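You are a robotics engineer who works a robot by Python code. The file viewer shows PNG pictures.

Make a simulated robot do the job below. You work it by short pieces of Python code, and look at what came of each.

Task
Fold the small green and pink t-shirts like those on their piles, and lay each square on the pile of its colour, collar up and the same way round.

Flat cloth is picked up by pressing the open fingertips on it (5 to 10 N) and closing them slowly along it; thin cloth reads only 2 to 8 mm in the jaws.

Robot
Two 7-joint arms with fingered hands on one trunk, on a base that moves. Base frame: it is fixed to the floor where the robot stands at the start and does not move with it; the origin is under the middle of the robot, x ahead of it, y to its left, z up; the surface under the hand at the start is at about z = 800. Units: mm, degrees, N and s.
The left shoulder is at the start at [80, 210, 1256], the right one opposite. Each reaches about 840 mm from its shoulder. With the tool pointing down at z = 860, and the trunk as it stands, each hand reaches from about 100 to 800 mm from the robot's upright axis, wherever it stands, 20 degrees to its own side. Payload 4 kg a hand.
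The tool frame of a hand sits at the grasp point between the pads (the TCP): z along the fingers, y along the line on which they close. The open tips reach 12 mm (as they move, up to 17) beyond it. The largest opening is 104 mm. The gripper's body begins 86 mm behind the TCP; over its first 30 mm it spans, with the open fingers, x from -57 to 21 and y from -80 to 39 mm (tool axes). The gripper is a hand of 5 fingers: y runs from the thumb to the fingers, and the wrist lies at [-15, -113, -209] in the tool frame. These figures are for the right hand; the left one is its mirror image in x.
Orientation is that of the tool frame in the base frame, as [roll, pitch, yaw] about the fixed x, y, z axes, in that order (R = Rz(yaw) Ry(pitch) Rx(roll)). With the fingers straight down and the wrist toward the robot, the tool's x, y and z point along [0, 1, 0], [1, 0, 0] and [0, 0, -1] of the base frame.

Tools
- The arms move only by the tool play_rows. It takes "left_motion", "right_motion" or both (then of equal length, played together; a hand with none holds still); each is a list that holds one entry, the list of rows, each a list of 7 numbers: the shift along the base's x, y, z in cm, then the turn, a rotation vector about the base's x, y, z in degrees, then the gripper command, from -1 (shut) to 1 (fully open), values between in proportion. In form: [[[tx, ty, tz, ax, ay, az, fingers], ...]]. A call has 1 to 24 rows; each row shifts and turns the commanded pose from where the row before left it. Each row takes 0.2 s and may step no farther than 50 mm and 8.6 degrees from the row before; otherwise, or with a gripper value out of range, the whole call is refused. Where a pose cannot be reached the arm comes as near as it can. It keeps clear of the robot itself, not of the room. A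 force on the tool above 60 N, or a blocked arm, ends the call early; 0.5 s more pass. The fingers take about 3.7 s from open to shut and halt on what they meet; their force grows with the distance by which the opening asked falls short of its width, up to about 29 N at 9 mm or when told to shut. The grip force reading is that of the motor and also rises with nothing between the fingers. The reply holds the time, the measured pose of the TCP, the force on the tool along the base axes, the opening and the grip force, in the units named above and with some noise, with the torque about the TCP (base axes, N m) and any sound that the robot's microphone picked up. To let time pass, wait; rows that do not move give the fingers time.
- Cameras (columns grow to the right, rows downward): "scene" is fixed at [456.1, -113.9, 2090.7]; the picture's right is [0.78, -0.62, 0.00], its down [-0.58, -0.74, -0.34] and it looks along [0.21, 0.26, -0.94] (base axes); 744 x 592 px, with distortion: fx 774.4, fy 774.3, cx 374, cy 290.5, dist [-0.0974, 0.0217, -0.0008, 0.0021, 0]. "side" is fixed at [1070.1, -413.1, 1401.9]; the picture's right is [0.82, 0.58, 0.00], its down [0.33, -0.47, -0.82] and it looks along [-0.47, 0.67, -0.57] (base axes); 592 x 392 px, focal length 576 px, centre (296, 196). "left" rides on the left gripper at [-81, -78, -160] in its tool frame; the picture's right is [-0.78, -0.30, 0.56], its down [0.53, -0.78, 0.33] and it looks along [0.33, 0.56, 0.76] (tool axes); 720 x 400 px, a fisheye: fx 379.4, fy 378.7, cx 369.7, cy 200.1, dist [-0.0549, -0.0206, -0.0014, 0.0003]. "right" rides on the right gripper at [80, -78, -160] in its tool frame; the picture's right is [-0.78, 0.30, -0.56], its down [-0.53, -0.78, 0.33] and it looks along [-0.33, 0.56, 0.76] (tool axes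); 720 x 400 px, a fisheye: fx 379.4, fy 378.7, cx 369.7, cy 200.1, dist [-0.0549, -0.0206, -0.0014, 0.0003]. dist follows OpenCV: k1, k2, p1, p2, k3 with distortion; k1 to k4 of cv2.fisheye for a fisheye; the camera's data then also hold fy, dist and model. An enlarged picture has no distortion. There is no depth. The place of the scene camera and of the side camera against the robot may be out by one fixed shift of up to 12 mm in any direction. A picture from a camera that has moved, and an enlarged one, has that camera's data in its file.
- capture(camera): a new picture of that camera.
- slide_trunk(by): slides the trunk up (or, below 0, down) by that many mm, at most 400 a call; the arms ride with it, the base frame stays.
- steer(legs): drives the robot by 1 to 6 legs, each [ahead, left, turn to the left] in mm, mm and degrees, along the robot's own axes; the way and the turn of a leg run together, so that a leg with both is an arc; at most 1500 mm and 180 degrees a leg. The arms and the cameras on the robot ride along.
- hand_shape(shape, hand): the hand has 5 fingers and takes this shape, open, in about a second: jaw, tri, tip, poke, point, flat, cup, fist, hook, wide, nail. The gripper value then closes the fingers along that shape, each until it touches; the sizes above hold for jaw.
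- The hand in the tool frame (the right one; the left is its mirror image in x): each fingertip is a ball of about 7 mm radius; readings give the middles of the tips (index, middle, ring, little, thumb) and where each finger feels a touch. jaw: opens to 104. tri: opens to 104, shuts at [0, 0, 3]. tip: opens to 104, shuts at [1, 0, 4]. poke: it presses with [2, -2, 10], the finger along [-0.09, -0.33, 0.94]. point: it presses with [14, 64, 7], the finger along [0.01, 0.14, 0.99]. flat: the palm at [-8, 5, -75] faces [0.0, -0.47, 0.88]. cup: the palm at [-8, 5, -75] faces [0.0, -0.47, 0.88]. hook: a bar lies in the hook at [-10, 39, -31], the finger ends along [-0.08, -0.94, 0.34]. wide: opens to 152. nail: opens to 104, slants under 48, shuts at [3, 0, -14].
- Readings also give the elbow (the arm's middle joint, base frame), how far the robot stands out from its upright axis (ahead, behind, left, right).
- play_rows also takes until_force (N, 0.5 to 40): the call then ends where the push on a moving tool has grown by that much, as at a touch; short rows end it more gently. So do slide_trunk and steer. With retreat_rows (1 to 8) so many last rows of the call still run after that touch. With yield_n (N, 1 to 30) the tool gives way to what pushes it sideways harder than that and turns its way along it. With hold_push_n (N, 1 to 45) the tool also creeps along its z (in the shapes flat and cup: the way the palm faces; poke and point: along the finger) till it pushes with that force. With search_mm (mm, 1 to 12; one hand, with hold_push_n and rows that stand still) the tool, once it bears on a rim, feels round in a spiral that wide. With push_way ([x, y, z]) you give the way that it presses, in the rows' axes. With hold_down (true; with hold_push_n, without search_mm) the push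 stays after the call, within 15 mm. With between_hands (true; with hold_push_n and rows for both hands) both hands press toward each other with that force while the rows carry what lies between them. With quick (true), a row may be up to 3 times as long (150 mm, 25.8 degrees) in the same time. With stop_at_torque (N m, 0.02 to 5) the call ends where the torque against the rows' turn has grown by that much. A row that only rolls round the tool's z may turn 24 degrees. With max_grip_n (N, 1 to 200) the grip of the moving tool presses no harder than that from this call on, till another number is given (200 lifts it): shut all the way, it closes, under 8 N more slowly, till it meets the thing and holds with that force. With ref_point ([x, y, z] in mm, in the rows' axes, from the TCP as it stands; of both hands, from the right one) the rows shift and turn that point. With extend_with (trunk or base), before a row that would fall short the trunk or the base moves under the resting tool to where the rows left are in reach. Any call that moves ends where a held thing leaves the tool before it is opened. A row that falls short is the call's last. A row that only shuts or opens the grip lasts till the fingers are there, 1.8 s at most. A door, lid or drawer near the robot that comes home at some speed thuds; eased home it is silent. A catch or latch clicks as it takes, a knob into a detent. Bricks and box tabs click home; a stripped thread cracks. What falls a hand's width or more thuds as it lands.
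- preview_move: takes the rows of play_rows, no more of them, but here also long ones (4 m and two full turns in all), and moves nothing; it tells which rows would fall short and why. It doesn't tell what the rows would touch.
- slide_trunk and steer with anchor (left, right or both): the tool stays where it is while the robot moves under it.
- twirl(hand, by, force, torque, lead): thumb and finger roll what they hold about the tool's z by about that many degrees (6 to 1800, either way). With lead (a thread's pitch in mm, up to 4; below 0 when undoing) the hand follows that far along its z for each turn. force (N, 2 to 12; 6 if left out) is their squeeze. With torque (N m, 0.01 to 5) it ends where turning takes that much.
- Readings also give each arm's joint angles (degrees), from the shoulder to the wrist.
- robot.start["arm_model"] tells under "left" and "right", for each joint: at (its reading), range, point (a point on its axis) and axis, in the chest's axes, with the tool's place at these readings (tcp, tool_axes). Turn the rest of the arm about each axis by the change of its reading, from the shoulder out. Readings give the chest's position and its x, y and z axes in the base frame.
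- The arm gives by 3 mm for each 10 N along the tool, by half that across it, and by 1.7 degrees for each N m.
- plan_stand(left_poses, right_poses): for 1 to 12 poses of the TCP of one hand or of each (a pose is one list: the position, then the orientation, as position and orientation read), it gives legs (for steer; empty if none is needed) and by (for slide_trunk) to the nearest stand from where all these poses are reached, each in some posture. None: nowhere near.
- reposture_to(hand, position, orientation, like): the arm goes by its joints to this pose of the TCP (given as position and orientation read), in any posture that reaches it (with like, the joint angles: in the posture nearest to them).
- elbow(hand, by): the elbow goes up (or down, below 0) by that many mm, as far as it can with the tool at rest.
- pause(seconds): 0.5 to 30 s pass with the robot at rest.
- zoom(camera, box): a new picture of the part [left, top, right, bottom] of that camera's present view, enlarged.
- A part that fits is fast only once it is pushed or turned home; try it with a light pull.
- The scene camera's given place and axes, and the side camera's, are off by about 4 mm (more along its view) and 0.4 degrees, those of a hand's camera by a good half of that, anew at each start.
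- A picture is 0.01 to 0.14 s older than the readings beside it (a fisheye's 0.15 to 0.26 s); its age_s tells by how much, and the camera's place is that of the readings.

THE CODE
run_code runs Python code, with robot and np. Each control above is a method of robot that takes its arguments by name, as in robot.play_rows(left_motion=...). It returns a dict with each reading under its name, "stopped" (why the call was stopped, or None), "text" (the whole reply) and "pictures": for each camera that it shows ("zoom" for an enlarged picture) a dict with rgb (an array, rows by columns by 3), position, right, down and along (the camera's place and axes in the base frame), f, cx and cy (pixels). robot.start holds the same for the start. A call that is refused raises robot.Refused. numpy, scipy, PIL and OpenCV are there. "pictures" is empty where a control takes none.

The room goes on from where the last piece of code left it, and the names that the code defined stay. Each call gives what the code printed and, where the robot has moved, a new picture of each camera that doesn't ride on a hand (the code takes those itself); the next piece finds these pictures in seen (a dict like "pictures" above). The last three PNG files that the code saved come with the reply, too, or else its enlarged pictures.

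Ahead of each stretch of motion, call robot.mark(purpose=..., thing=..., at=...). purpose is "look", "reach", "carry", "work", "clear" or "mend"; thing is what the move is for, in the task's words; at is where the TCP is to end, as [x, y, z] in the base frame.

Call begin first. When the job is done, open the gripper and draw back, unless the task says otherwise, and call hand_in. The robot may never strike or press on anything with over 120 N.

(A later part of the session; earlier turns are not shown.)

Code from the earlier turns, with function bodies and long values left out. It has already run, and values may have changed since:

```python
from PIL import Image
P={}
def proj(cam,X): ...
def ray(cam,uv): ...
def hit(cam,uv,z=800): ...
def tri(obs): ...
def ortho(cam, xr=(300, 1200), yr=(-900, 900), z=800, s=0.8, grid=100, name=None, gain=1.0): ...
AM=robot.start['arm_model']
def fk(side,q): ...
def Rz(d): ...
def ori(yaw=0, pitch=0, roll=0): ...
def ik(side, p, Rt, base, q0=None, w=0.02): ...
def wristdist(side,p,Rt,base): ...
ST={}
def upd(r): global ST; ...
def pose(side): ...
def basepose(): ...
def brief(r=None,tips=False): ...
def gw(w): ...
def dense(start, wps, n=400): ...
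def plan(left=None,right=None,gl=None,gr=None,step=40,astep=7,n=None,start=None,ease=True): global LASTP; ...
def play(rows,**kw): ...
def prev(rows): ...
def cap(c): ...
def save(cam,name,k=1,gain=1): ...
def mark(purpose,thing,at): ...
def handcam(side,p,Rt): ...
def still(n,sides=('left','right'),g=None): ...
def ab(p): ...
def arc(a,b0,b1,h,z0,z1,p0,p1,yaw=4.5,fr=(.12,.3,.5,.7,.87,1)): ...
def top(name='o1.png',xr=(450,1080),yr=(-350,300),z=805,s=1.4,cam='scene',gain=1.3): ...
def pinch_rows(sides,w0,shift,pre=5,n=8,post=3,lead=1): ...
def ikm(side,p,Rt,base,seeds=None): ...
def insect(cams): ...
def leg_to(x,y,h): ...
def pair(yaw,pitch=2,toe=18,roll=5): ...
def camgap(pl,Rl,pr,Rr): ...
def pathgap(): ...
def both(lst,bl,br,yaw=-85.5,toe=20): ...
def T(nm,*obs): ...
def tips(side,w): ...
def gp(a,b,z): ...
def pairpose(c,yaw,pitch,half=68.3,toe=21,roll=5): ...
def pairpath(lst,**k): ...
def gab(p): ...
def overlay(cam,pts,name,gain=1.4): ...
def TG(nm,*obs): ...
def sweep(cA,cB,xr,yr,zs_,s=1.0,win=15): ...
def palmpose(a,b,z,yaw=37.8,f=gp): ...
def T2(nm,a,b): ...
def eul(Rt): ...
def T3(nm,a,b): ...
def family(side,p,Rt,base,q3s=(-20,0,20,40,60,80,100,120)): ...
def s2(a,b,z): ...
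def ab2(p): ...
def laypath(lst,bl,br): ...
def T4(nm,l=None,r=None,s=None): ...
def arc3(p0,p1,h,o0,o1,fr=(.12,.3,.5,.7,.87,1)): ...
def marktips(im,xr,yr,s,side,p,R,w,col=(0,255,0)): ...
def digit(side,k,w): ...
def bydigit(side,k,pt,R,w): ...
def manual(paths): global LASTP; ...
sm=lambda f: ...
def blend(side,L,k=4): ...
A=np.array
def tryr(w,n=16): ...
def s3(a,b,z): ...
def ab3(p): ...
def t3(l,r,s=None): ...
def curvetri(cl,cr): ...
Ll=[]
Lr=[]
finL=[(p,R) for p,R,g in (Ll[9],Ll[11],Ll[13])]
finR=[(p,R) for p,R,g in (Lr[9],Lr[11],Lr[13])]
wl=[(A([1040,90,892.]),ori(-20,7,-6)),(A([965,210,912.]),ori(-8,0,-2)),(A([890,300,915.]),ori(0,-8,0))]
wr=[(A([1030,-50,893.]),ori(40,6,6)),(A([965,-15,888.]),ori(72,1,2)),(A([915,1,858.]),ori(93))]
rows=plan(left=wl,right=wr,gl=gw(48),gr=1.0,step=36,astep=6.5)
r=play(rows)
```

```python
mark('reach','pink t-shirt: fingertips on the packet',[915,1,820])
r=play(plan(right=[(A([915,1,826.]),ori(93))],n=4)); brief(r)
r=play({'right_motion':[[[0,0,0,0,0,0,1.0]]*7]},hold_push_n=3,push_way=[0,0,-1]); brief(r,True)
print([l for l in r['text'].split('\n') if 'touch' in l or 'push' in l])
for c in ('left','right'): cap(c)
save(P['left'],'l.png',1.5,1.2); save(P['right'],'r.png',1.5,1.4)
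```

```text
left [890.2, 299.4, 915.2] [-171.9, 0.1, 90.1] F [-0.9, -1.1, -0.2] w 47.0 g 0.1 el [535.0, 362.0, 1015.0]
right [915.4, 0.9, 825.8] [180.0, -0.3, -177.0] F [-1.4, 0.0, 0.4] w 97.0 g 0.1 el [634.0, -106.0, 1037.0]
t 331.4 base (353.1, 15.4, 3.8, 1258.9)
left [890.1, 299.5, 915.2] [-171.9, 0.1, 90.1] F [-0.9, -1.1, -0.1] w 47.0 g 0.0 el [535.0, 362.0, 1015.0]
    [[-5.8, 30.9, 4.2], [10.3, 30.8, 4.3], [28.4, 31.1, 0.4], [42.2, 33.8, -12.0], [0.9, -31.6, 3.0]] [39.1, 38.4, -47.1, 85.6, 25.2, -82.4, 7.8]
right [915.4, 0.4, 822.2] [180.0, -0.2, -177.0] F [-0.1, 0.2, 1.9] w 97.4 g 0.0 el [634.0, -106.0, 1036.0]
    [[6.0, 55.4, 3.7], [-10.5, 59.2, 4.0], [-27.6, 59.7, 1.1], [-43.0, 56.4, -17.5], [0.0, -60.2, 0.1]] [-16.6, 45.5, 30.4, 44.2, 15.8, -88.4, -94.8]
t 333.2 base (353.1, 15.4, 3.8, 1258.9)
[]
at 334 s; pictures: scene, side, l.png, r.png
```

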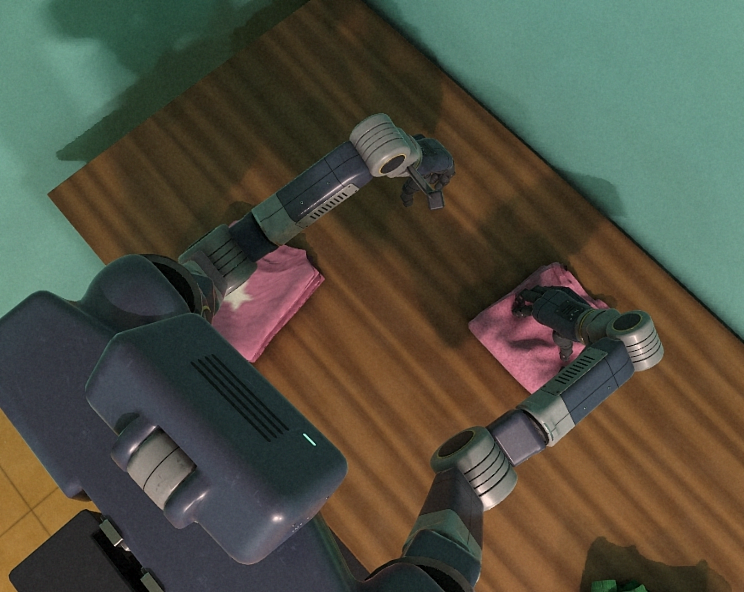

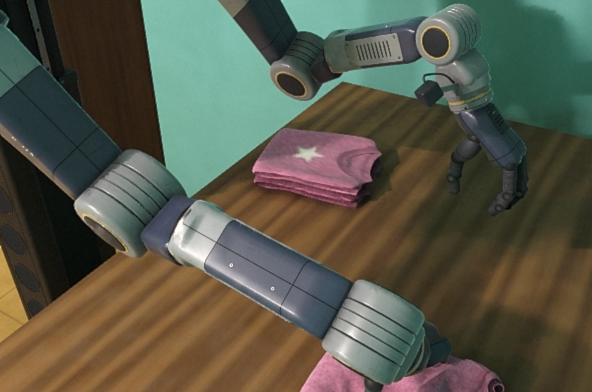

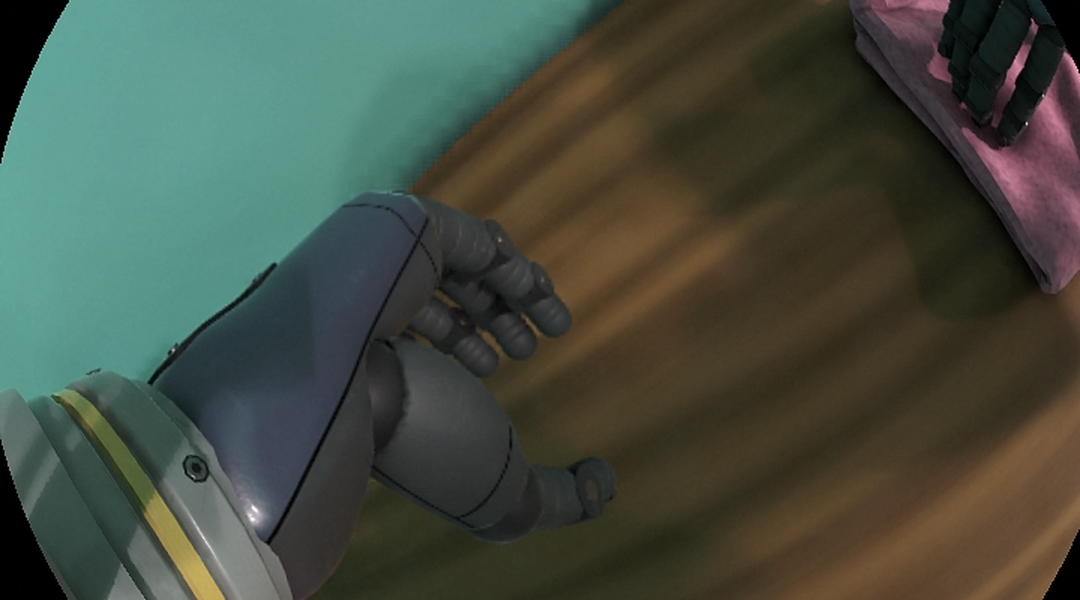

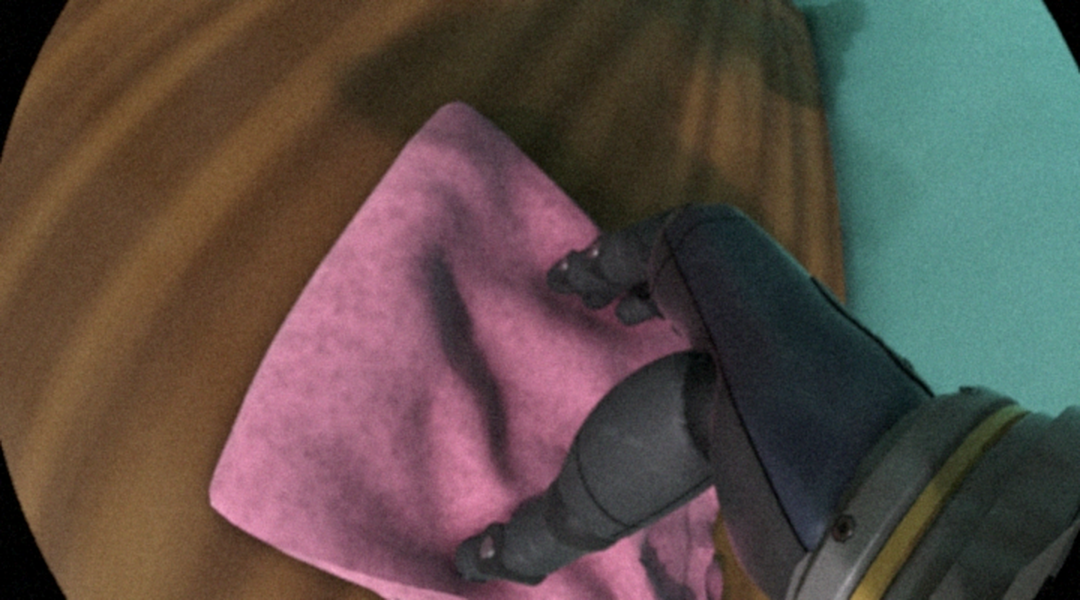

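```python
def spinp(f): return (A([915+(800-915)*f,1+(0-1)*f,819.3]),ori(93+(-67-93)*f,2))
mark('work','turn the folded pink t-shirt round on the table',spinp(1)[0])
L=[(*spinp(f),1.0) for f in (0,.008,.03,.06,.095,.13,.165,.2,.235,.27,.30,.32,.33)]
rows=manual({'right':L}); prev(rows)
r=play(rows); brief(r,True)
for c in ('right','scene'): cap(c)
save(P['right'],'r.png',1.5,1.4); top('t.png',(650,1100),(-250,250),818,2)
```

```text
13 rows: every row is in reach
right fingertips at the last pose, as now bent (base frame): [[917.0, 42.0, 816.0], [930.0, 30.0, 817.0], [941.0, 18.0, 820.0], [948.0, 4.0, 838.0], [834.0, -34.0, 815.0]]
left [890.3, 299.3, 914.6] [-171.9, 0.1, 90.1] F [-0.4, -1.1, -0.1] w 47.0 g 0.0 el [535.0, 362.0, 1016.0]
    [[-5.8, 30.9, 4.2], [10.3, 30.8, 4.3], [28.4, 31.1, 0.4], [42.2, 33.8, -12.0], [0.9, -31.6, 3.0]] [39.0, 38.4, -47.1, 85.3, 25.2, -82.2, 7.8]
right [877.7, 1.6, 820.4] [177.9, 0.4, 130.1] F [2.4, -1.1, 2.6] w 92.6 g 0.0 el [498.0, -118.1, 971.0]
    [[6.3, 57.2, 3.6], [-12.1, 59.3, 4.2], [-27.6, 59.7, 1.1], [-43.0, 56.4, -17.5], [0.9, -56.0, 1.1]] [-41.9, 19.2, 39.5, 82.1, 10.1, -64.3, -37.3]
t 338.2 base (353.1, 15.4, 3.8, 1258.9)
at 339 s; pictures: scene, side, r.png, t.png
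```

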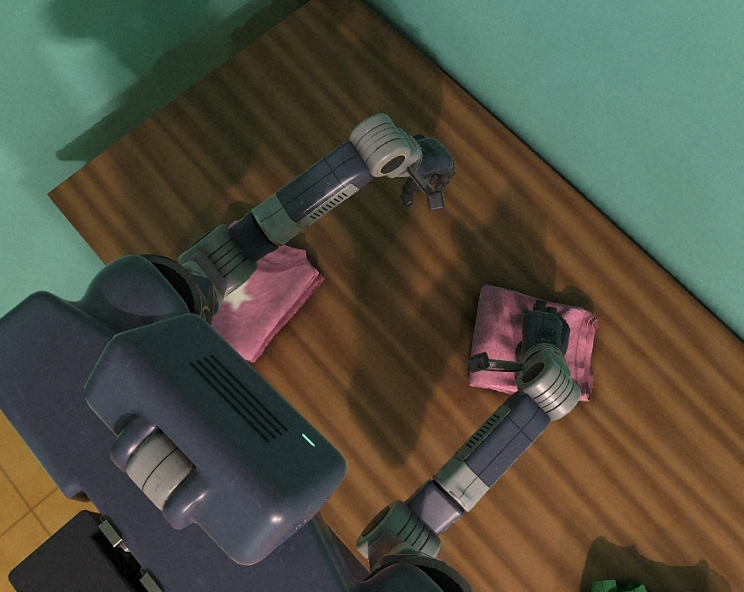

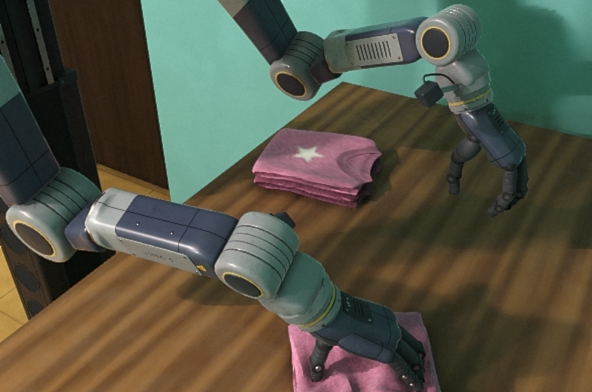

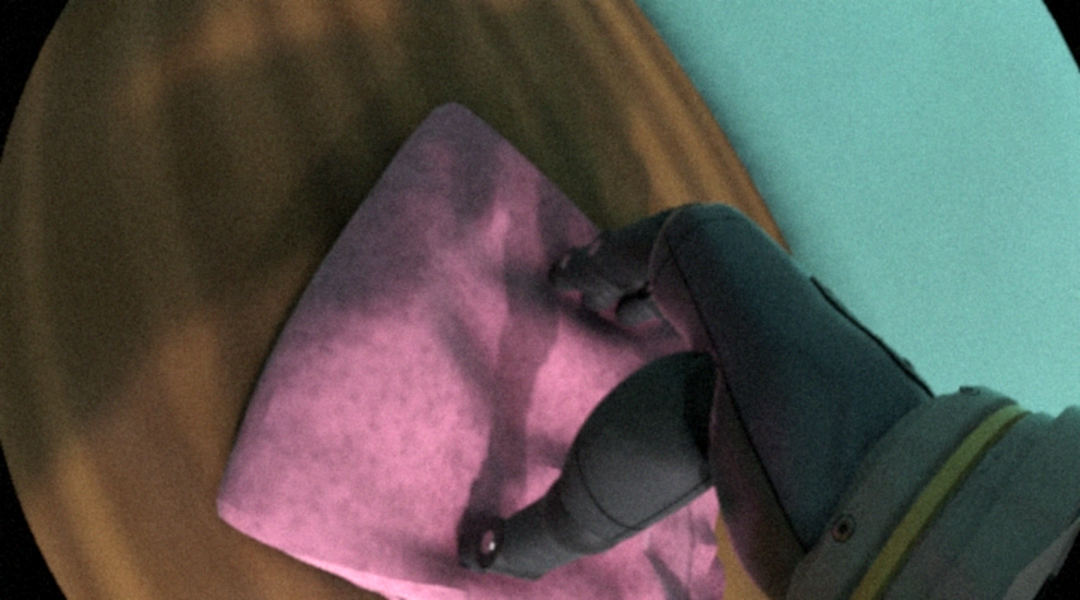

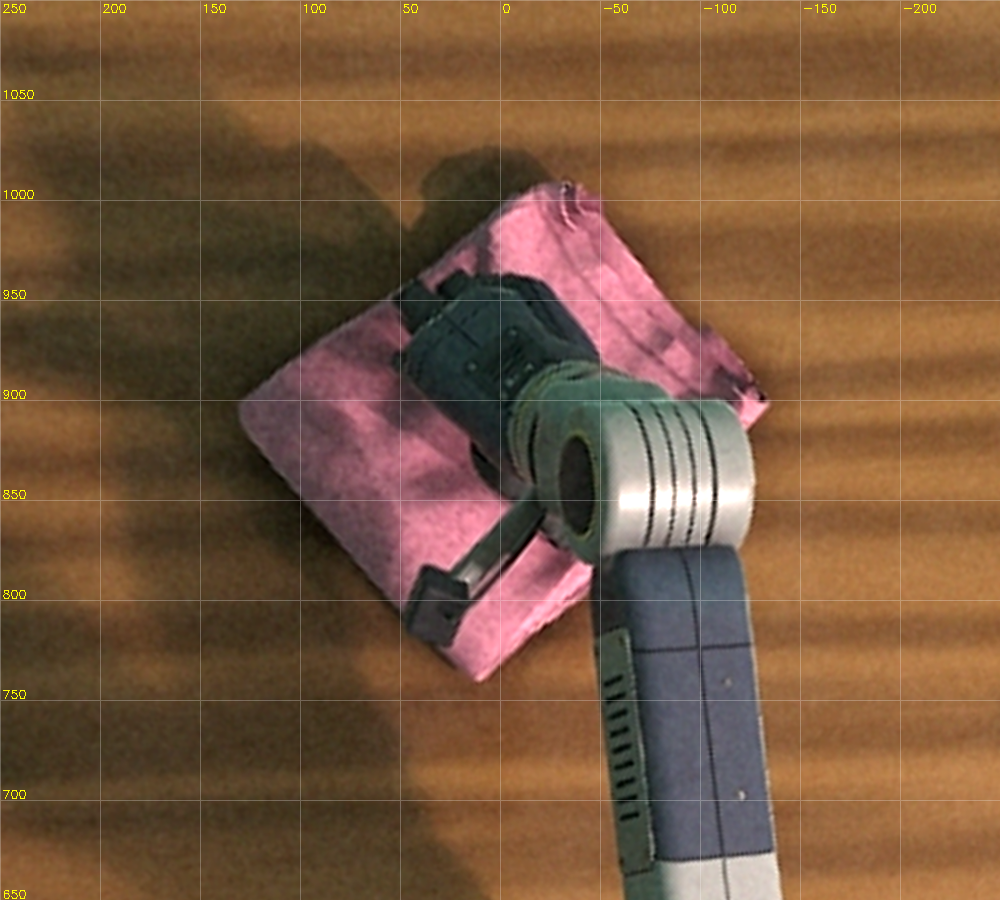

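```python
PO=A([472,345.]);ph=18.0;PU=A([np.cos(np.radians(ph)),np.sin(np.radians(ph))]);PV=A([-PU[1],PU[0]])
def pq(a,b,z): return A([*(PO+a*PU+b*PV),z])
def pab(p): d=np.asarray(p)[:2]-PO; return A([d@PU,d@PV])
KK=dict(half=62,toe=23,roll=6)
(pl,Rl),(pr,Rr)=pairpose(A([0,0,0.]),0,0,**KK); print(camgap(pl,Rl,pr,Rr))
def chk(lst,b,**K):
    ql=AM['left']['at'];qr=AM['right']['at']
    for c,y,pt in lst:
        (pl,Rl),(pr,Rr)=pairpose(c,y,pt,**K)
        ql,e1,el1=ik('left',pl,Rl,b,ql);qr,e2,el2=ik('right',pr,Rr,b,qr)
        print(np.round(c),y,pt,'|',round(e1),ql.round(),el1.round(),'|',round(e2),qr.round(),el2.round())
phi=23;u=A([np.cos(np.radians(phi)),np.sin(np.radians(phi)),0]);n=A([800,0,0.])+u*84
chk([(n+[0,0,870],phi,-25),(n+[0,0,829],phi,-28),(n-u*23+[0,0,821],phi,-28),(n-u*40+[0,0,900],phi,-15),(n-u*70+[0,0,1000],phi,5),(n-u*60+[0,0,1060],15,15),(n-u*30+[0,0,1100],8,20),(A([950,55,1105.]),4,15)],basepose(),**KK)
print()
for b in ((118,230,18,1258),(170,247,18,1258)):
    chk([(pq(275,0,1105),18,15),(pq(290,0,1066),18,15),(pq(220,0,1040),18,15),(pq(145,0,1024),18,20),(pq(82,0,988),18,24),(pq(44,0,948),18,27),(pq(9,0,870),18,30)],b,**KK); print()
```

```text
68.79337208840957
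[877.  33. 870.] 23 -25 | 0 [ 25.  45. -66.  77.  44. -77.  41.] [ 594.  345. 1043.] | 0 [-27.  54.  50.  51. -18. -93. -44.] [ 640.  -55. 1071.]
[877.  33. 829.] 23 -28 | 0 [ 23.  43. -66.  69.  46. -73.  37.] [ 590.  337. 1036.] | 0 [-24.  54.  49.  40. -19. -87. -43.] [ 649.  -68. 1072.]
[856.  24. 821.] 23 -28 | 0 [ 25.  40. -68.  74.  43. -73.  40.] [ 575.  337. 1025.] | 0 [-27.  49.  51.  48. -18. -89. -45.] [ 628.  -64. 1054.]
[841.  17. 900.] 23 -15 | 0 [ 29.  40. -72.  95.  30. -82.  50.] [ 567.  347. 1025.] | 0 [ -37.   43.   53.   77.   -9. -100.  -49.] [ 588.  -49. 1034.]
[ 813.    5. 1000.] 23 5 | 0 [ 24.  45. -75. 116.  12. -98.  61.] [ 595.  342. 1043.] | 0 [ -44.   40.   58.  106.    3. -107.  -53.] [ 559.  -43. 1021.]
[ 822.    9. 1060.] 15 15 | 0 [ 25.  52. -72. 121.  15. -96.  53.] [ 616.  357. 1071.] | 0 [ -48.   41.   57.  117.    2. -104.  -47.] [ 552.  -30. 1027.]
[ 850.   21. 1100.] 8 20 | 0 [ 29.  57. -66. 119.  24. -87.  43.] [ 620.  378. 1090.] | 0 [-50.  46.  53. 119.  -6. -99. -42.] [ 557.  -14. 1041.]
[ 950.   55. 1105.] 4 15 | 0 [ 27.  64. -57.  93.  41. -74.  24.] [ 639.  381. 1119.] | 0 [-42.  58.  46.  93. -16. -88. -36.] [ 609.   -2. 1088.]

[ 734.  430. 1105.] 18 15 | 0 [ 24.  69. -58.  81.  45. -67.  20.] [ 325.  652. 1143.] | 0 [-36.  62.  43.  80. -15. -83. -34.] [ 402.  270. 1103.]
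[ 748.  435. 1066.] 18 15 | 0 [ 24.  66. -60.  77.  43. -62.  18.] [ 321.  646. 1127.] | 0 [-35.  58.  45.  76. -12. -76. -35.] [ 399.  261. 1089.]
[ 681.  413. 1040.] 18 15 | 0 [ 31.  57. -65.  94.  35. -66.  24.] [ 277.  652. 1087.] | 0 [-44.  47.  48.  94.  -9. -81. -34.] [ 346.  246. 1043.]
[ 610.  390. 1024.] 18 20 | 0 [ 42.  44. -74. 113.  21. -68.  28.] [ 216.  641. 1040.] | 0 [-57.  29.  52. 113.  -2. -79. -28.] [280. 187. 989.]
[550. 370. 988.] 18 24 | 0 [  62.   36. -101.  124.    4.  -62.   34.] [ 142.  634. 1018.] | 0 [-64.  -0.  45. 124.   2. -64.  -6.] [245.  41. 958.]
[514. 359. 948.] 18 27 | 0 [  77.   38. -127.  125.  -15.  -53.   48.] [  98.  648. 1031.] | 0 [-61. -19.  30. 125.  -8. -48.  14.] [229. -56. 980.]
[481. 348. 870.] 18 30 | 3 [  60.   52. -145.  115.  -42.  -61.   92.] [ 171.  697. 1087.] | 0 [-46. -29.   8. 115. -33. -27.  36.] [ 185.  -92. 1006.]

[ 734.  430. 1105.] 18 15 | 0 [ 29.  66. -60.  94.  42. -73.  26.] [ 354.  680. 1127.] | 0 [-41.  56.  43.  94. -14. -90. -33.] [ 424.  284. 1078.]
[ 748.  435. 1066.] 18 15 | 0 [ 29.  62. -63.  91.  39. -68.  24.] [ 346.  674. 1109.] | 0 [-41.  52.  46.  91. -11. -83. -34.] [ 417.  274. 1062.]
[ 681.  413. 1040.] 18 15 | 0 [ 37.  53. -69. 107.  32. -72.  29.] [ 303.  673. 1071.] | 0 [-51.  39.  49. 107.  -7. -86. -31.] [ 365.  245. 1018.]
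[ 610.  390. 1024.] 18 20 | 0 [ 50.  41. -84. 124.  16. -73.  32.] [ 240.  660. 1032.] | 0 [-64.  17.  52. 124.  -0. -80. -18.] [309. 150. 968.]
[550. 370. 988.] 18 24 | 0 [  69.   42. -117.  133.   -5.  -65.   46.] [ 177.  678. 1041.] | 0 [-64. -14.  34. 132.  -4. -63.   9.] [289. -16. 971.]
[514. 359. 948.] 18 27 | 0 [  78.   45. -142.  132.  -29.  -60.   63.] [ 149.  693. 1059.] | 0 [-59. -30.  16. 131. -23. -47.  30.] [ 269.  -90. 1008.]
[481. 348. 870.] 18 30 | 32 [  40.   55. -145.  120.  -31.  -83.   97.] [ 308.  693. 1100.] | 0 [-47. -39.  -0. 119. -56. -30.  58.] [ 227. -113. 1037.]
at 339 s; pictures: none, as the robot has not moved
```

```python
fs=[.34,.365]+list(np.linspace(.40,.94,15))+[.972,.992,1.0]
L=[(*spinp(f),1.0) for f in fs]
L=[(p+[0,0,.8],R,g) for p,R,g in L]
rows=manual({'right':L}); prev(rows)
mark('work','turn the folded pink t-shirt round on the table',spinp(1)[0])
r=play(rows); brief(r,True)
for c in ('left','right','scene'): cap(c)
save(P['right'],'r.png',1.5,1.4); top('t.png',(600,1050),(-250,250),818,2)
z=robot.zoom(camera='side',box=[150,230,450,392]); Image.fromarray(z['pictures']['zoom']['rgb']).save('s.png')
```

```text
20 rows: every row is in reach
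right fingertips at the last pose, as now bent (base frame): [[828.0, -50.0, 817.0], [813.0, -59.0, 816.0], [798.0, -66.0, 819.0], [782.0, -68.0, 838.0], [779.0, 52.0, 815.0]]
left [890.2, 299.5, 914.6] [-171.9, 0.1, 90.1] F [-0.3, -0.6, 0.1] w 47.0 g 0.0 el [535.0, 362.0, 1016.0]
    [[-5.8, 30.9, 4.2], [10.3, 30.8, 4.3], [28.4, 31.1, 0.4], [42.2, 33.8, -12.0], [0.9, -31.6, 3.0]] [38.9, 38.4, -47.1, 85.3, 25.2, -82.2, 7.8]
right [800.3, 0.8, 819.7] [178.5, -0.2, 23.4] F [1.1, -1.2, 3.8] w 91.7 g 0.1 el [477.0, -45.0, 996.0]
    [[6.3, 57.2, 3.6], [-10.1, 58.9, 3.9], [-27.6, 59.7, 1.1], [-43.0, 56.4, -17.5], [0.7, -55.3, 1.4]] [-68.9, 31.4, 45.7, 69.5, -60.3, -96.4, 94.7]
t 346.1 base (353.1, 15.4, 3.8, 1258.9)
at 349 s; pictures: scene, side, r.png, t.png, s.png
```

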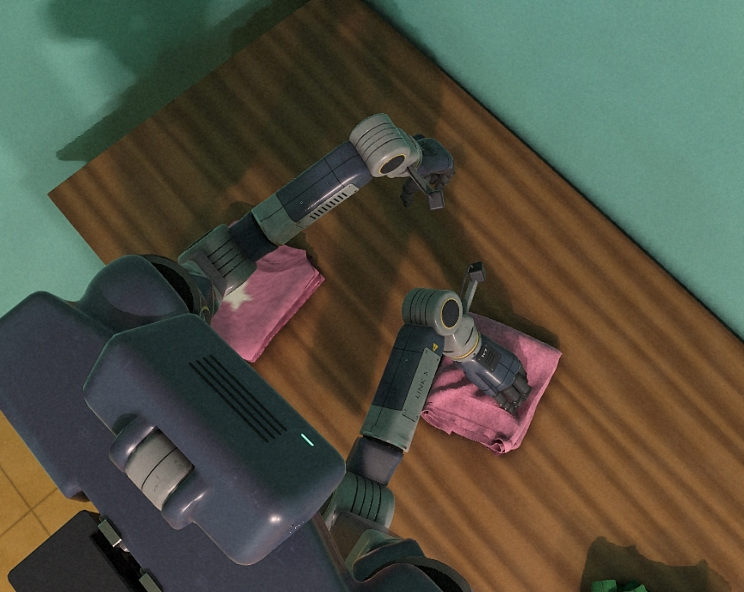

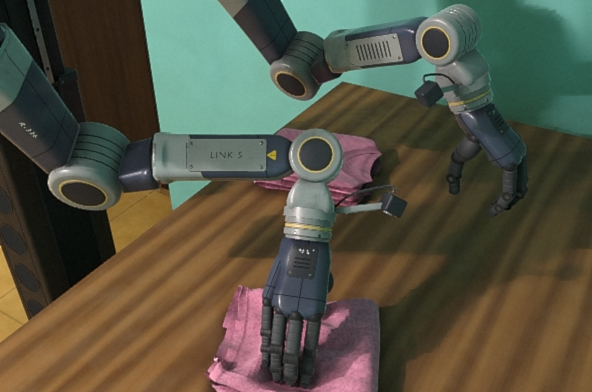

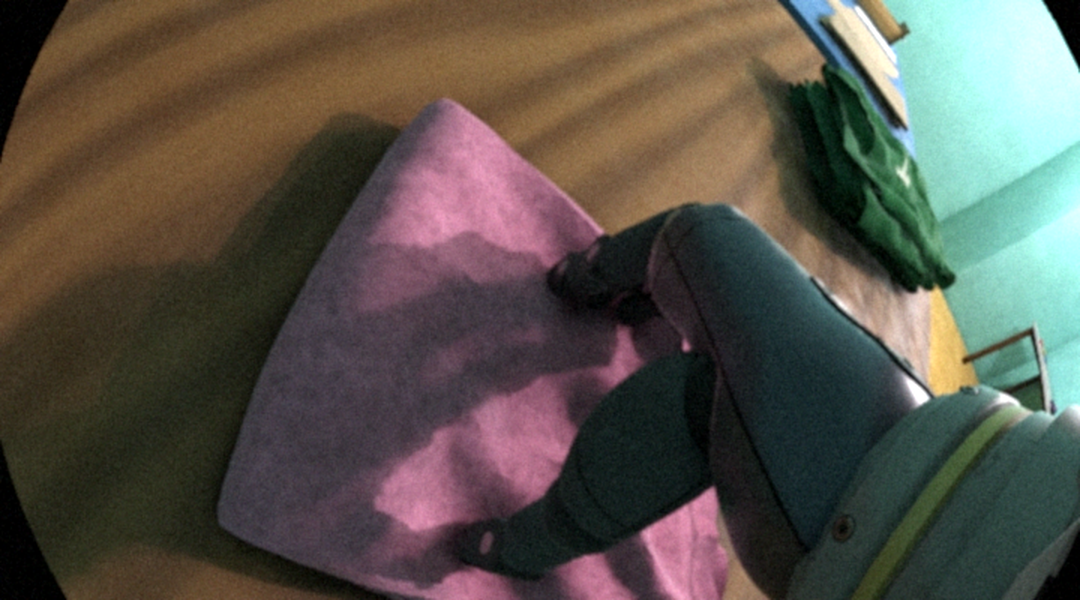

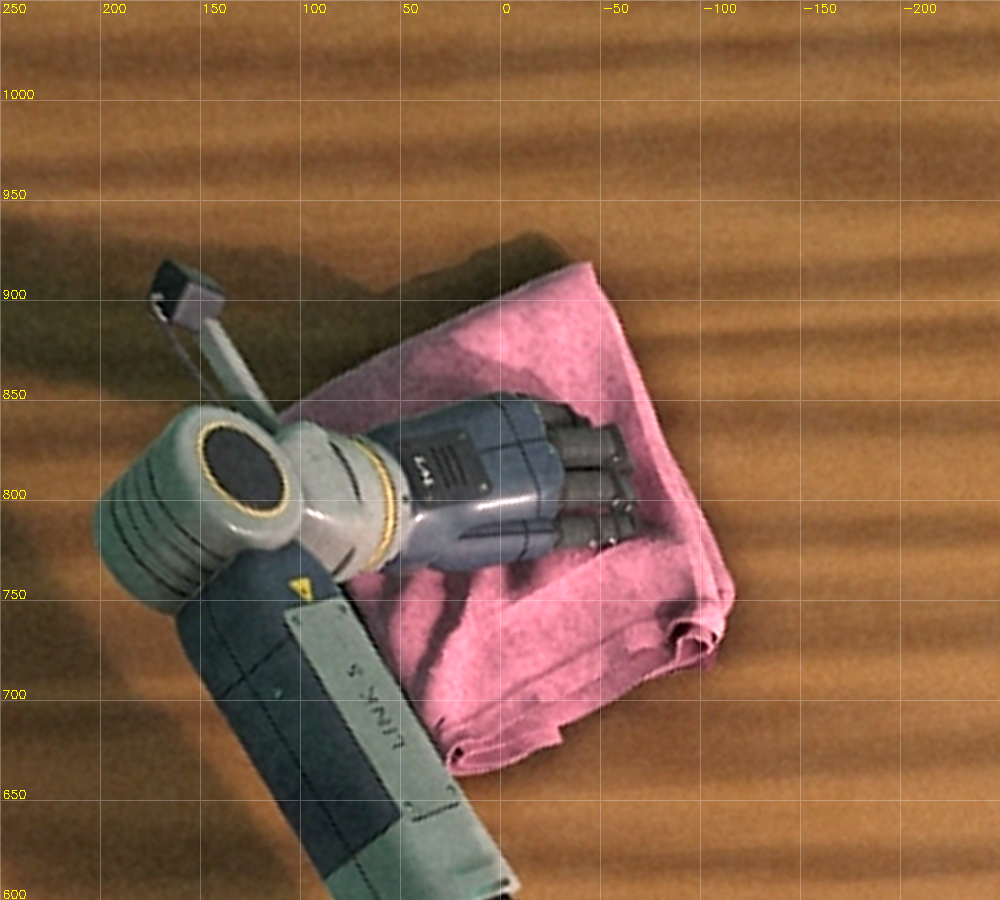

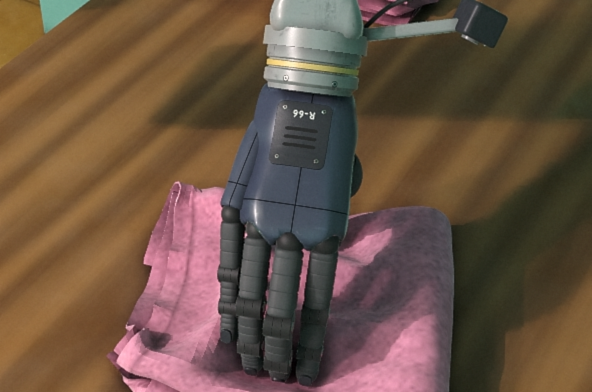

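```python
FO=A([880,26.]);fh=25.3
def fq(a,b,z):
    u=A([np.cos(np.radians(fh)),np.sin(np.radians(fh))]);v=A([-u[1],u[0]]); return A([*(FO+a*u+b*v),z])
def fab(p):
    u=A([np.cos(np.radians(fh)),np.sin(np.radians(fh))]);v=A([-u[1],u[0]]); d=np.asarray(p)[:2]-FO; return A([d@u,d@v])
(pl,Rl),(pr,Rr)=pairpose(fq(-6,0,874),fh,-27,**KK)
wr=[(A([802,-2,866.]),ori(-62,2)),(A([840,-25,890.]),ori(-20,-8,2)),(A([880,-38,890.]),ori(22,-20,8)),(pr,Rr)]
wl=[(A([888,292,915.]),ori(0,-9)),(A([875,240,910.]),ori(0,-15,0)),(A([858,150,895.]),ori(0,-23,2)),(pl,Rl)]
rows=plan(left=wl,right=wr,gl=gw(48),gr=lambda f: 1.0 if f<.12 else gw(48),step=36,astep=7); prev(rows); print(pathgap(),np.linalg.norm(LASTP['left'][0]-LASTP['right'][0],axis=1).round())
```

```text
19 rows: every row is in reach
left fingertips at the last pose, as now bent (base frame): [[875.0, 72.0, 859.0], [873.0, 88.0, 854.0], [873.0, 106.0, 852.0], [879.0, 123.0, 859.0], [818.0, 79.0, 884.0]]
right fingertips at the last pose, as now bent (base frame): [[930.0, 12.0, 847.0], [941.0, 0.0, 842.0], [954.0, -11.0, 839.0], [971.0, -22.0, 853.0], [867.0, -70.0, 895.0]]
50.97600199793482 [326. 319. 310. 304. 298. 292. 285. 278. 270. 261. 250. 237. 224. 210.
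 195. 180. 163. 146. 132. 124.]
at 354 s; pictures: scene, side
```

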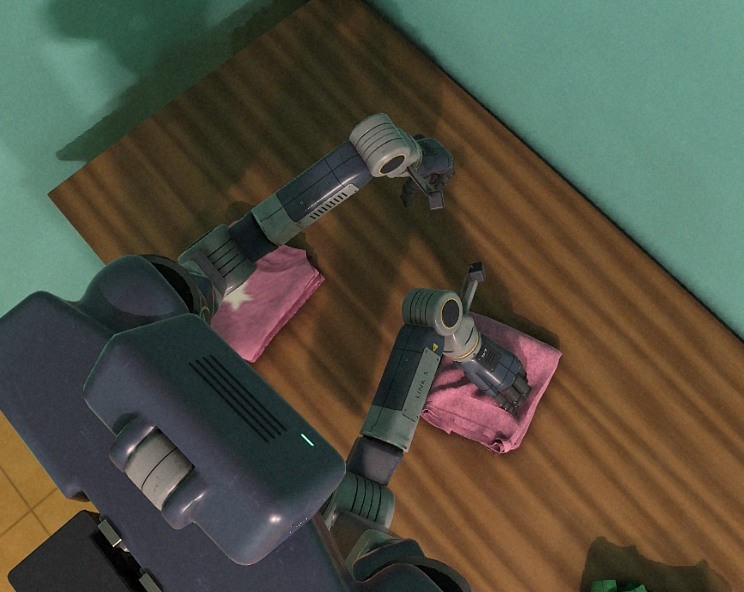

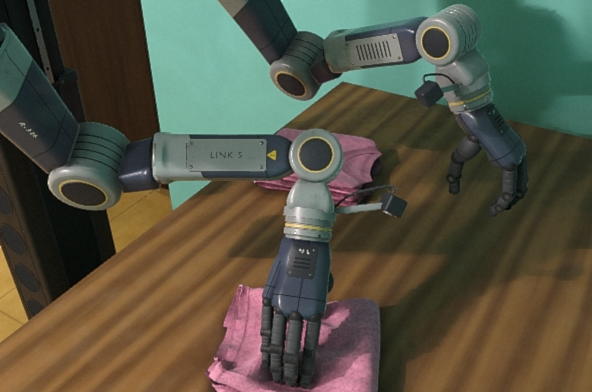

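```python
wr=[(A([802,-2,866.]),ori(-62,2)),(A([840,-28,890.]),ori(-18,-8,2)),(A([885,-42,888.]),ori(32,-22,10)),(pr,Rr)]
wl=[(A([889,298,915.]),ori(0,-9)),(A([880,275,912.]),ori(0,-14,0)),(A([862,185,898.]),ori(-2,-22,1)),(pl,Rl)]
rows=plan(left=wl,right=wr,gl=gw(48),gr=lambda f: 1.0 if f<.12 else gw(48),step=36,astep=7); prev(rows); print(pathgap())
assert pathgap()>=63
mark('reach','pink t-shirt: corners of the fold',pl)
r=play(rows); brief(r,True)
for c in ('left','right','side','scene'): cap(c)
(ql,Ql),(qr,Qr)=pairpose(fq(-9,0,830.5),fh,-28,**KK)
xr,yr=(740,980),(-110,150)
for s,g in(('left',1.3),('right',1.5)):
    im=ortho(P[s],xr,yr,812,3.4,20,None,g)
    marktips(im,xr,yr,3.4,'left',ql,Ql,48);marktips(im,xr,yr,3.4,'right',qr,Qr,48); Image.fromarray(im).save(s[0]+'.png')
top('t.png',(600,1050),(-250,250),818,2)
print(np.round(ql+tips('left',48)@Ql.T))
```

```text
20 rows: every row is in reach
left fingertips at the last pose, as now bent (base frame): [[875.0, 72.0, 859.0], [873.0, 88.0, 855.0], [873.0, 105.0, 853.0], [879.0, 123.0, 859.0], [818.0, 79.0, 885.0]]
right fingertips at the last pose, as now bent (base frame): [[930.0, 12.0, 847.0], [941.0, 0.0, 842.0], [954.0, -11.0, 839.0], [971.0, -22.0, 854.0], [868.0, -71.0, 894.0]]
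68.79337208840961
left [847.8, 78.5, 874.6] [-154.1, 15.5, 97.0] F [-1.9, -0.7, -0.5] w 47.0 g 0.0 el [574.0, 293.0, 1010.0]
    [[-5.8, 30.9, 4.2], [10.3, 30.8, 4.3], [28.4, 31.1, 0.4], [42.2, 33.8, -12.0], [0.9, -31.6, 3.0]] [12.6, 36.8, -43.9, 77.4, 31.5, -86.1, 36.4]
right [900.6, -33.2, 872.6] [-154.6, -15.3, 133.3] F [-1.5, 0.9, -0.4] w 47.8 g 0.1 el [644.0, -75.0, 1060.0]
    [[6.0, 31.8, 4.7], [-11.3, 31.5, 4.6], [-27.9, 32.2, 0.1], [-43.9, 32.8, -12.2], [0.0, -31.4, 3.3]] [-22.5, 51.4, 39.2, 50.8, -10.7, -96.5, -42.6]
t 362.9 base (353.1, 15.4, 3.8, 1258.9)
[[873.  71. 815.]
 [871.  87. 811.]
 [871. 104. 809.]
 [876. 123. 814.]
 [815.  77. 841.]]
at 363 s; pictures: scene, side, l.png, r.png, t.png
```

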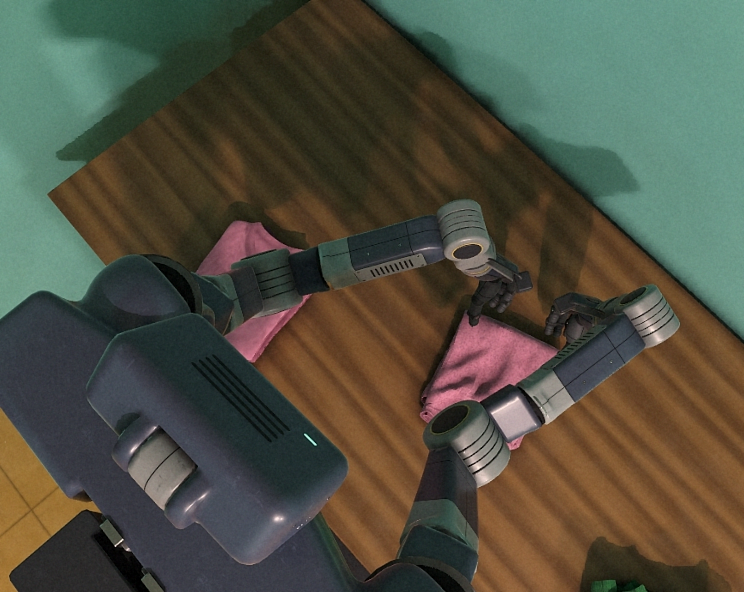

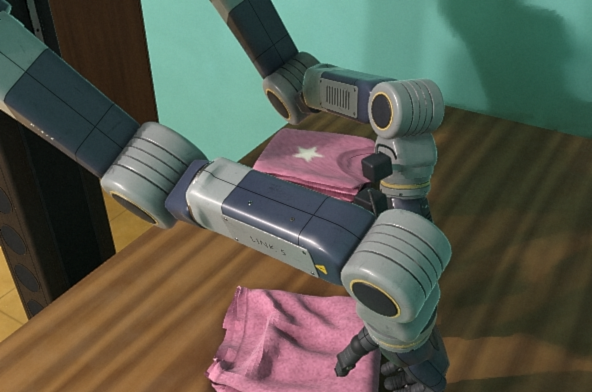

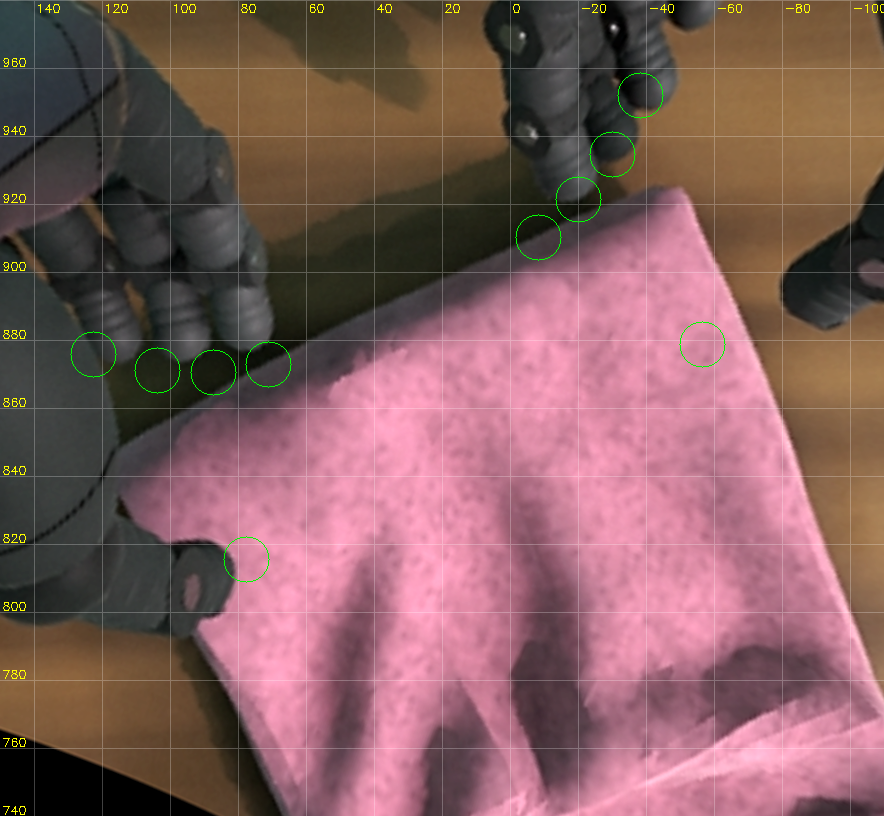

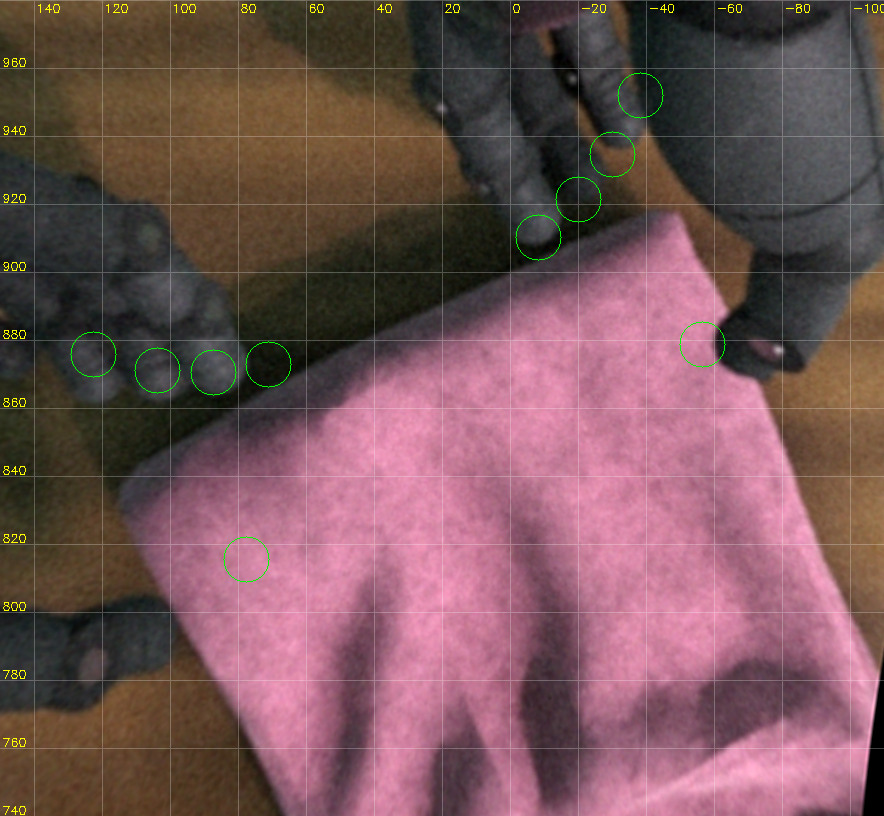

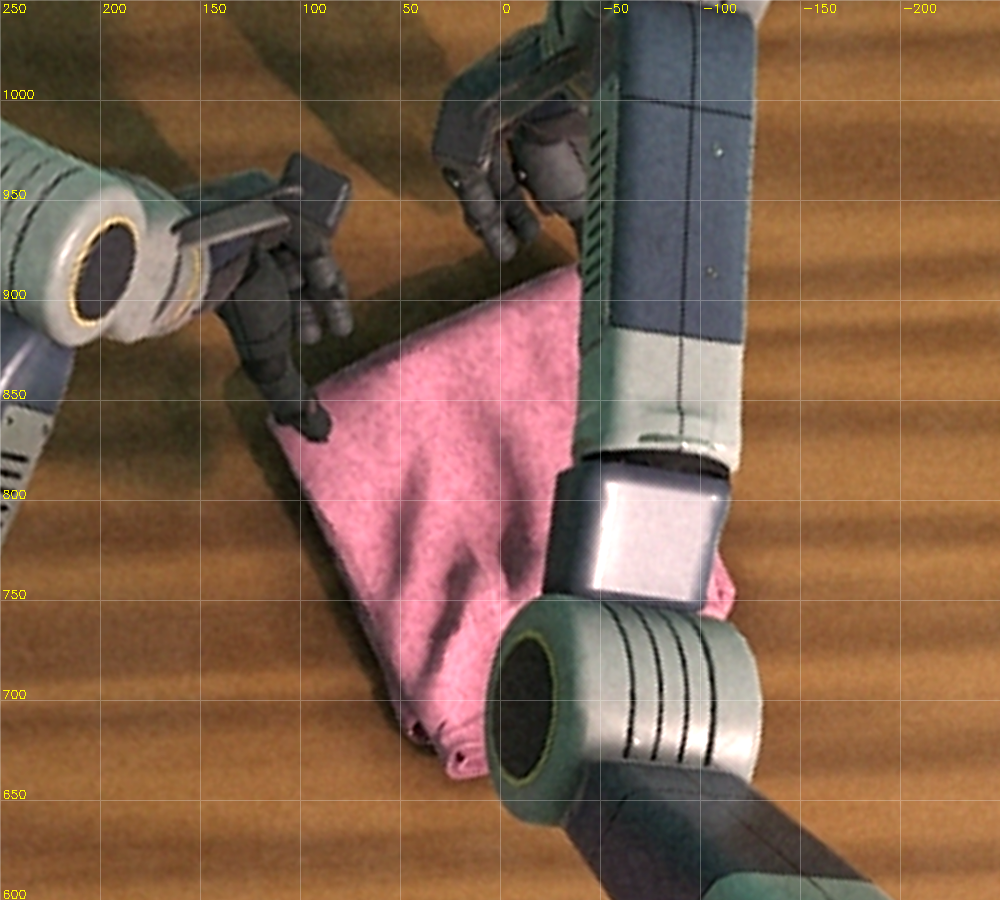

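```python
FO=A([882,33.]);fh=25.8
KK=dict(half=67,toe=21.5,roll=5)
pp=pairpath([(fq(-2,0,850),fh,-28),(fq(-5,0,830),fh,-28)],**KK)
rows=plan(**pp,step=16); prev(rows); print(pathgap())
mark('reach','pink t-shirt: corners of the fold',pp['left'][-1][0])
r=play(rows); brief(r)
N=10;Ll=[];Lr=[]
for i in range(N+3):
    f=min(1,(i+1)/N)
    (ql,Ql),(qr,Qr)=pairpose(fq(-5-26*f,0,830-8*f),fh,-28,**KK); g=gw(48*(1-f)) if i<N-1 else -1.0
    Ll.append((ql,Ql,g));Lr.append((qr,Qr,g))
mark('work','grip the fold of the pink t-shirt',Ll[-1][0])
r=play(manual({'left':Ll,'right':Lr}),max_grip_n=16); brief(r,True)
for c in ('left','right','side','scene'): cap(c)
save(P['left'],'l.png',1.5,1.2); save(P['right'],'r.png',1.5,1.4); top('t.png',(600,1050),(-250,250),818,2)
```

```text
5 rows: every row is in reach
left fingertips at the last pose, as now bent (base frame): [[876.0, 86.0, 814.0], [873.0, 102.0, 810.0], [872.0, 119.0, 808.0], [878.0, 136.0, 815.0], [818.0, 91.0, 841.0]]
right fingertips at the last pose, as now bent (base frame): [[920.0, -5.0, 814.0], [931.0, -17.0, 810.0], [944.0, -28.0, 809.0], [960.0, -36.0, 815.0], [887.0, -52.0, 841.0]]
66.91103867466744
left [848.5, 91.0, 829.8] [-153.6, 14.7, 98.9] F [-1.6, 1.2, -0.1] w 47.0 g 0.0 el [561.0, 295.0, 1002.0]
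right [907.6, -29.3, 829.6] [-153.2, -14.4, 132.5] F [-0.2, 1.9, 0.7] w 47.8 g 0.1 el [648.0, -82.0, 1060.0]
t 364.4 base (353.1, 15.4, 3.8, 1258.2)
left [825.4, 80.2, 822.0] [-153.2, 14.3, 99.0] F [-0.3, 2.0, 2.1] w 10.1 g 15.6 el [544.0, 290.0, 992.0]
    [[-5.6, 12.5, 3.9], [10.6, 13.3, 3.4], [27.5, 8.0, 1.3], [42.6, 9.7, -11.7], [-2.5, -3.8, 0.0]] [14.7, 30.2, -46.9, 76.4, 27.2, -80.8, 36.9]
right [883.1, -40.8, 822.8] [-153.2, -14.4, 132.6] F [0.8, 0.8, 0.2] w 0.0 g 15.6 el [625.0, -82.0, 1039.0]
    [[12.0, 3.5, 3.5], [-9.8, 5.5, 4.4], [-28.6, 1.1, 0.7], [-43.7, 2.2, -12.3], [0.4, -12.9, 3.9]] [-23.0, 46.0, 39.1, 50.1, -9.6, -91.3, -42.9]
t 367.5 base (353.1, 15.4, 3.8, 1258.3)
at 368 s; pictures: scene, side, l.png, r.png, t.png
```

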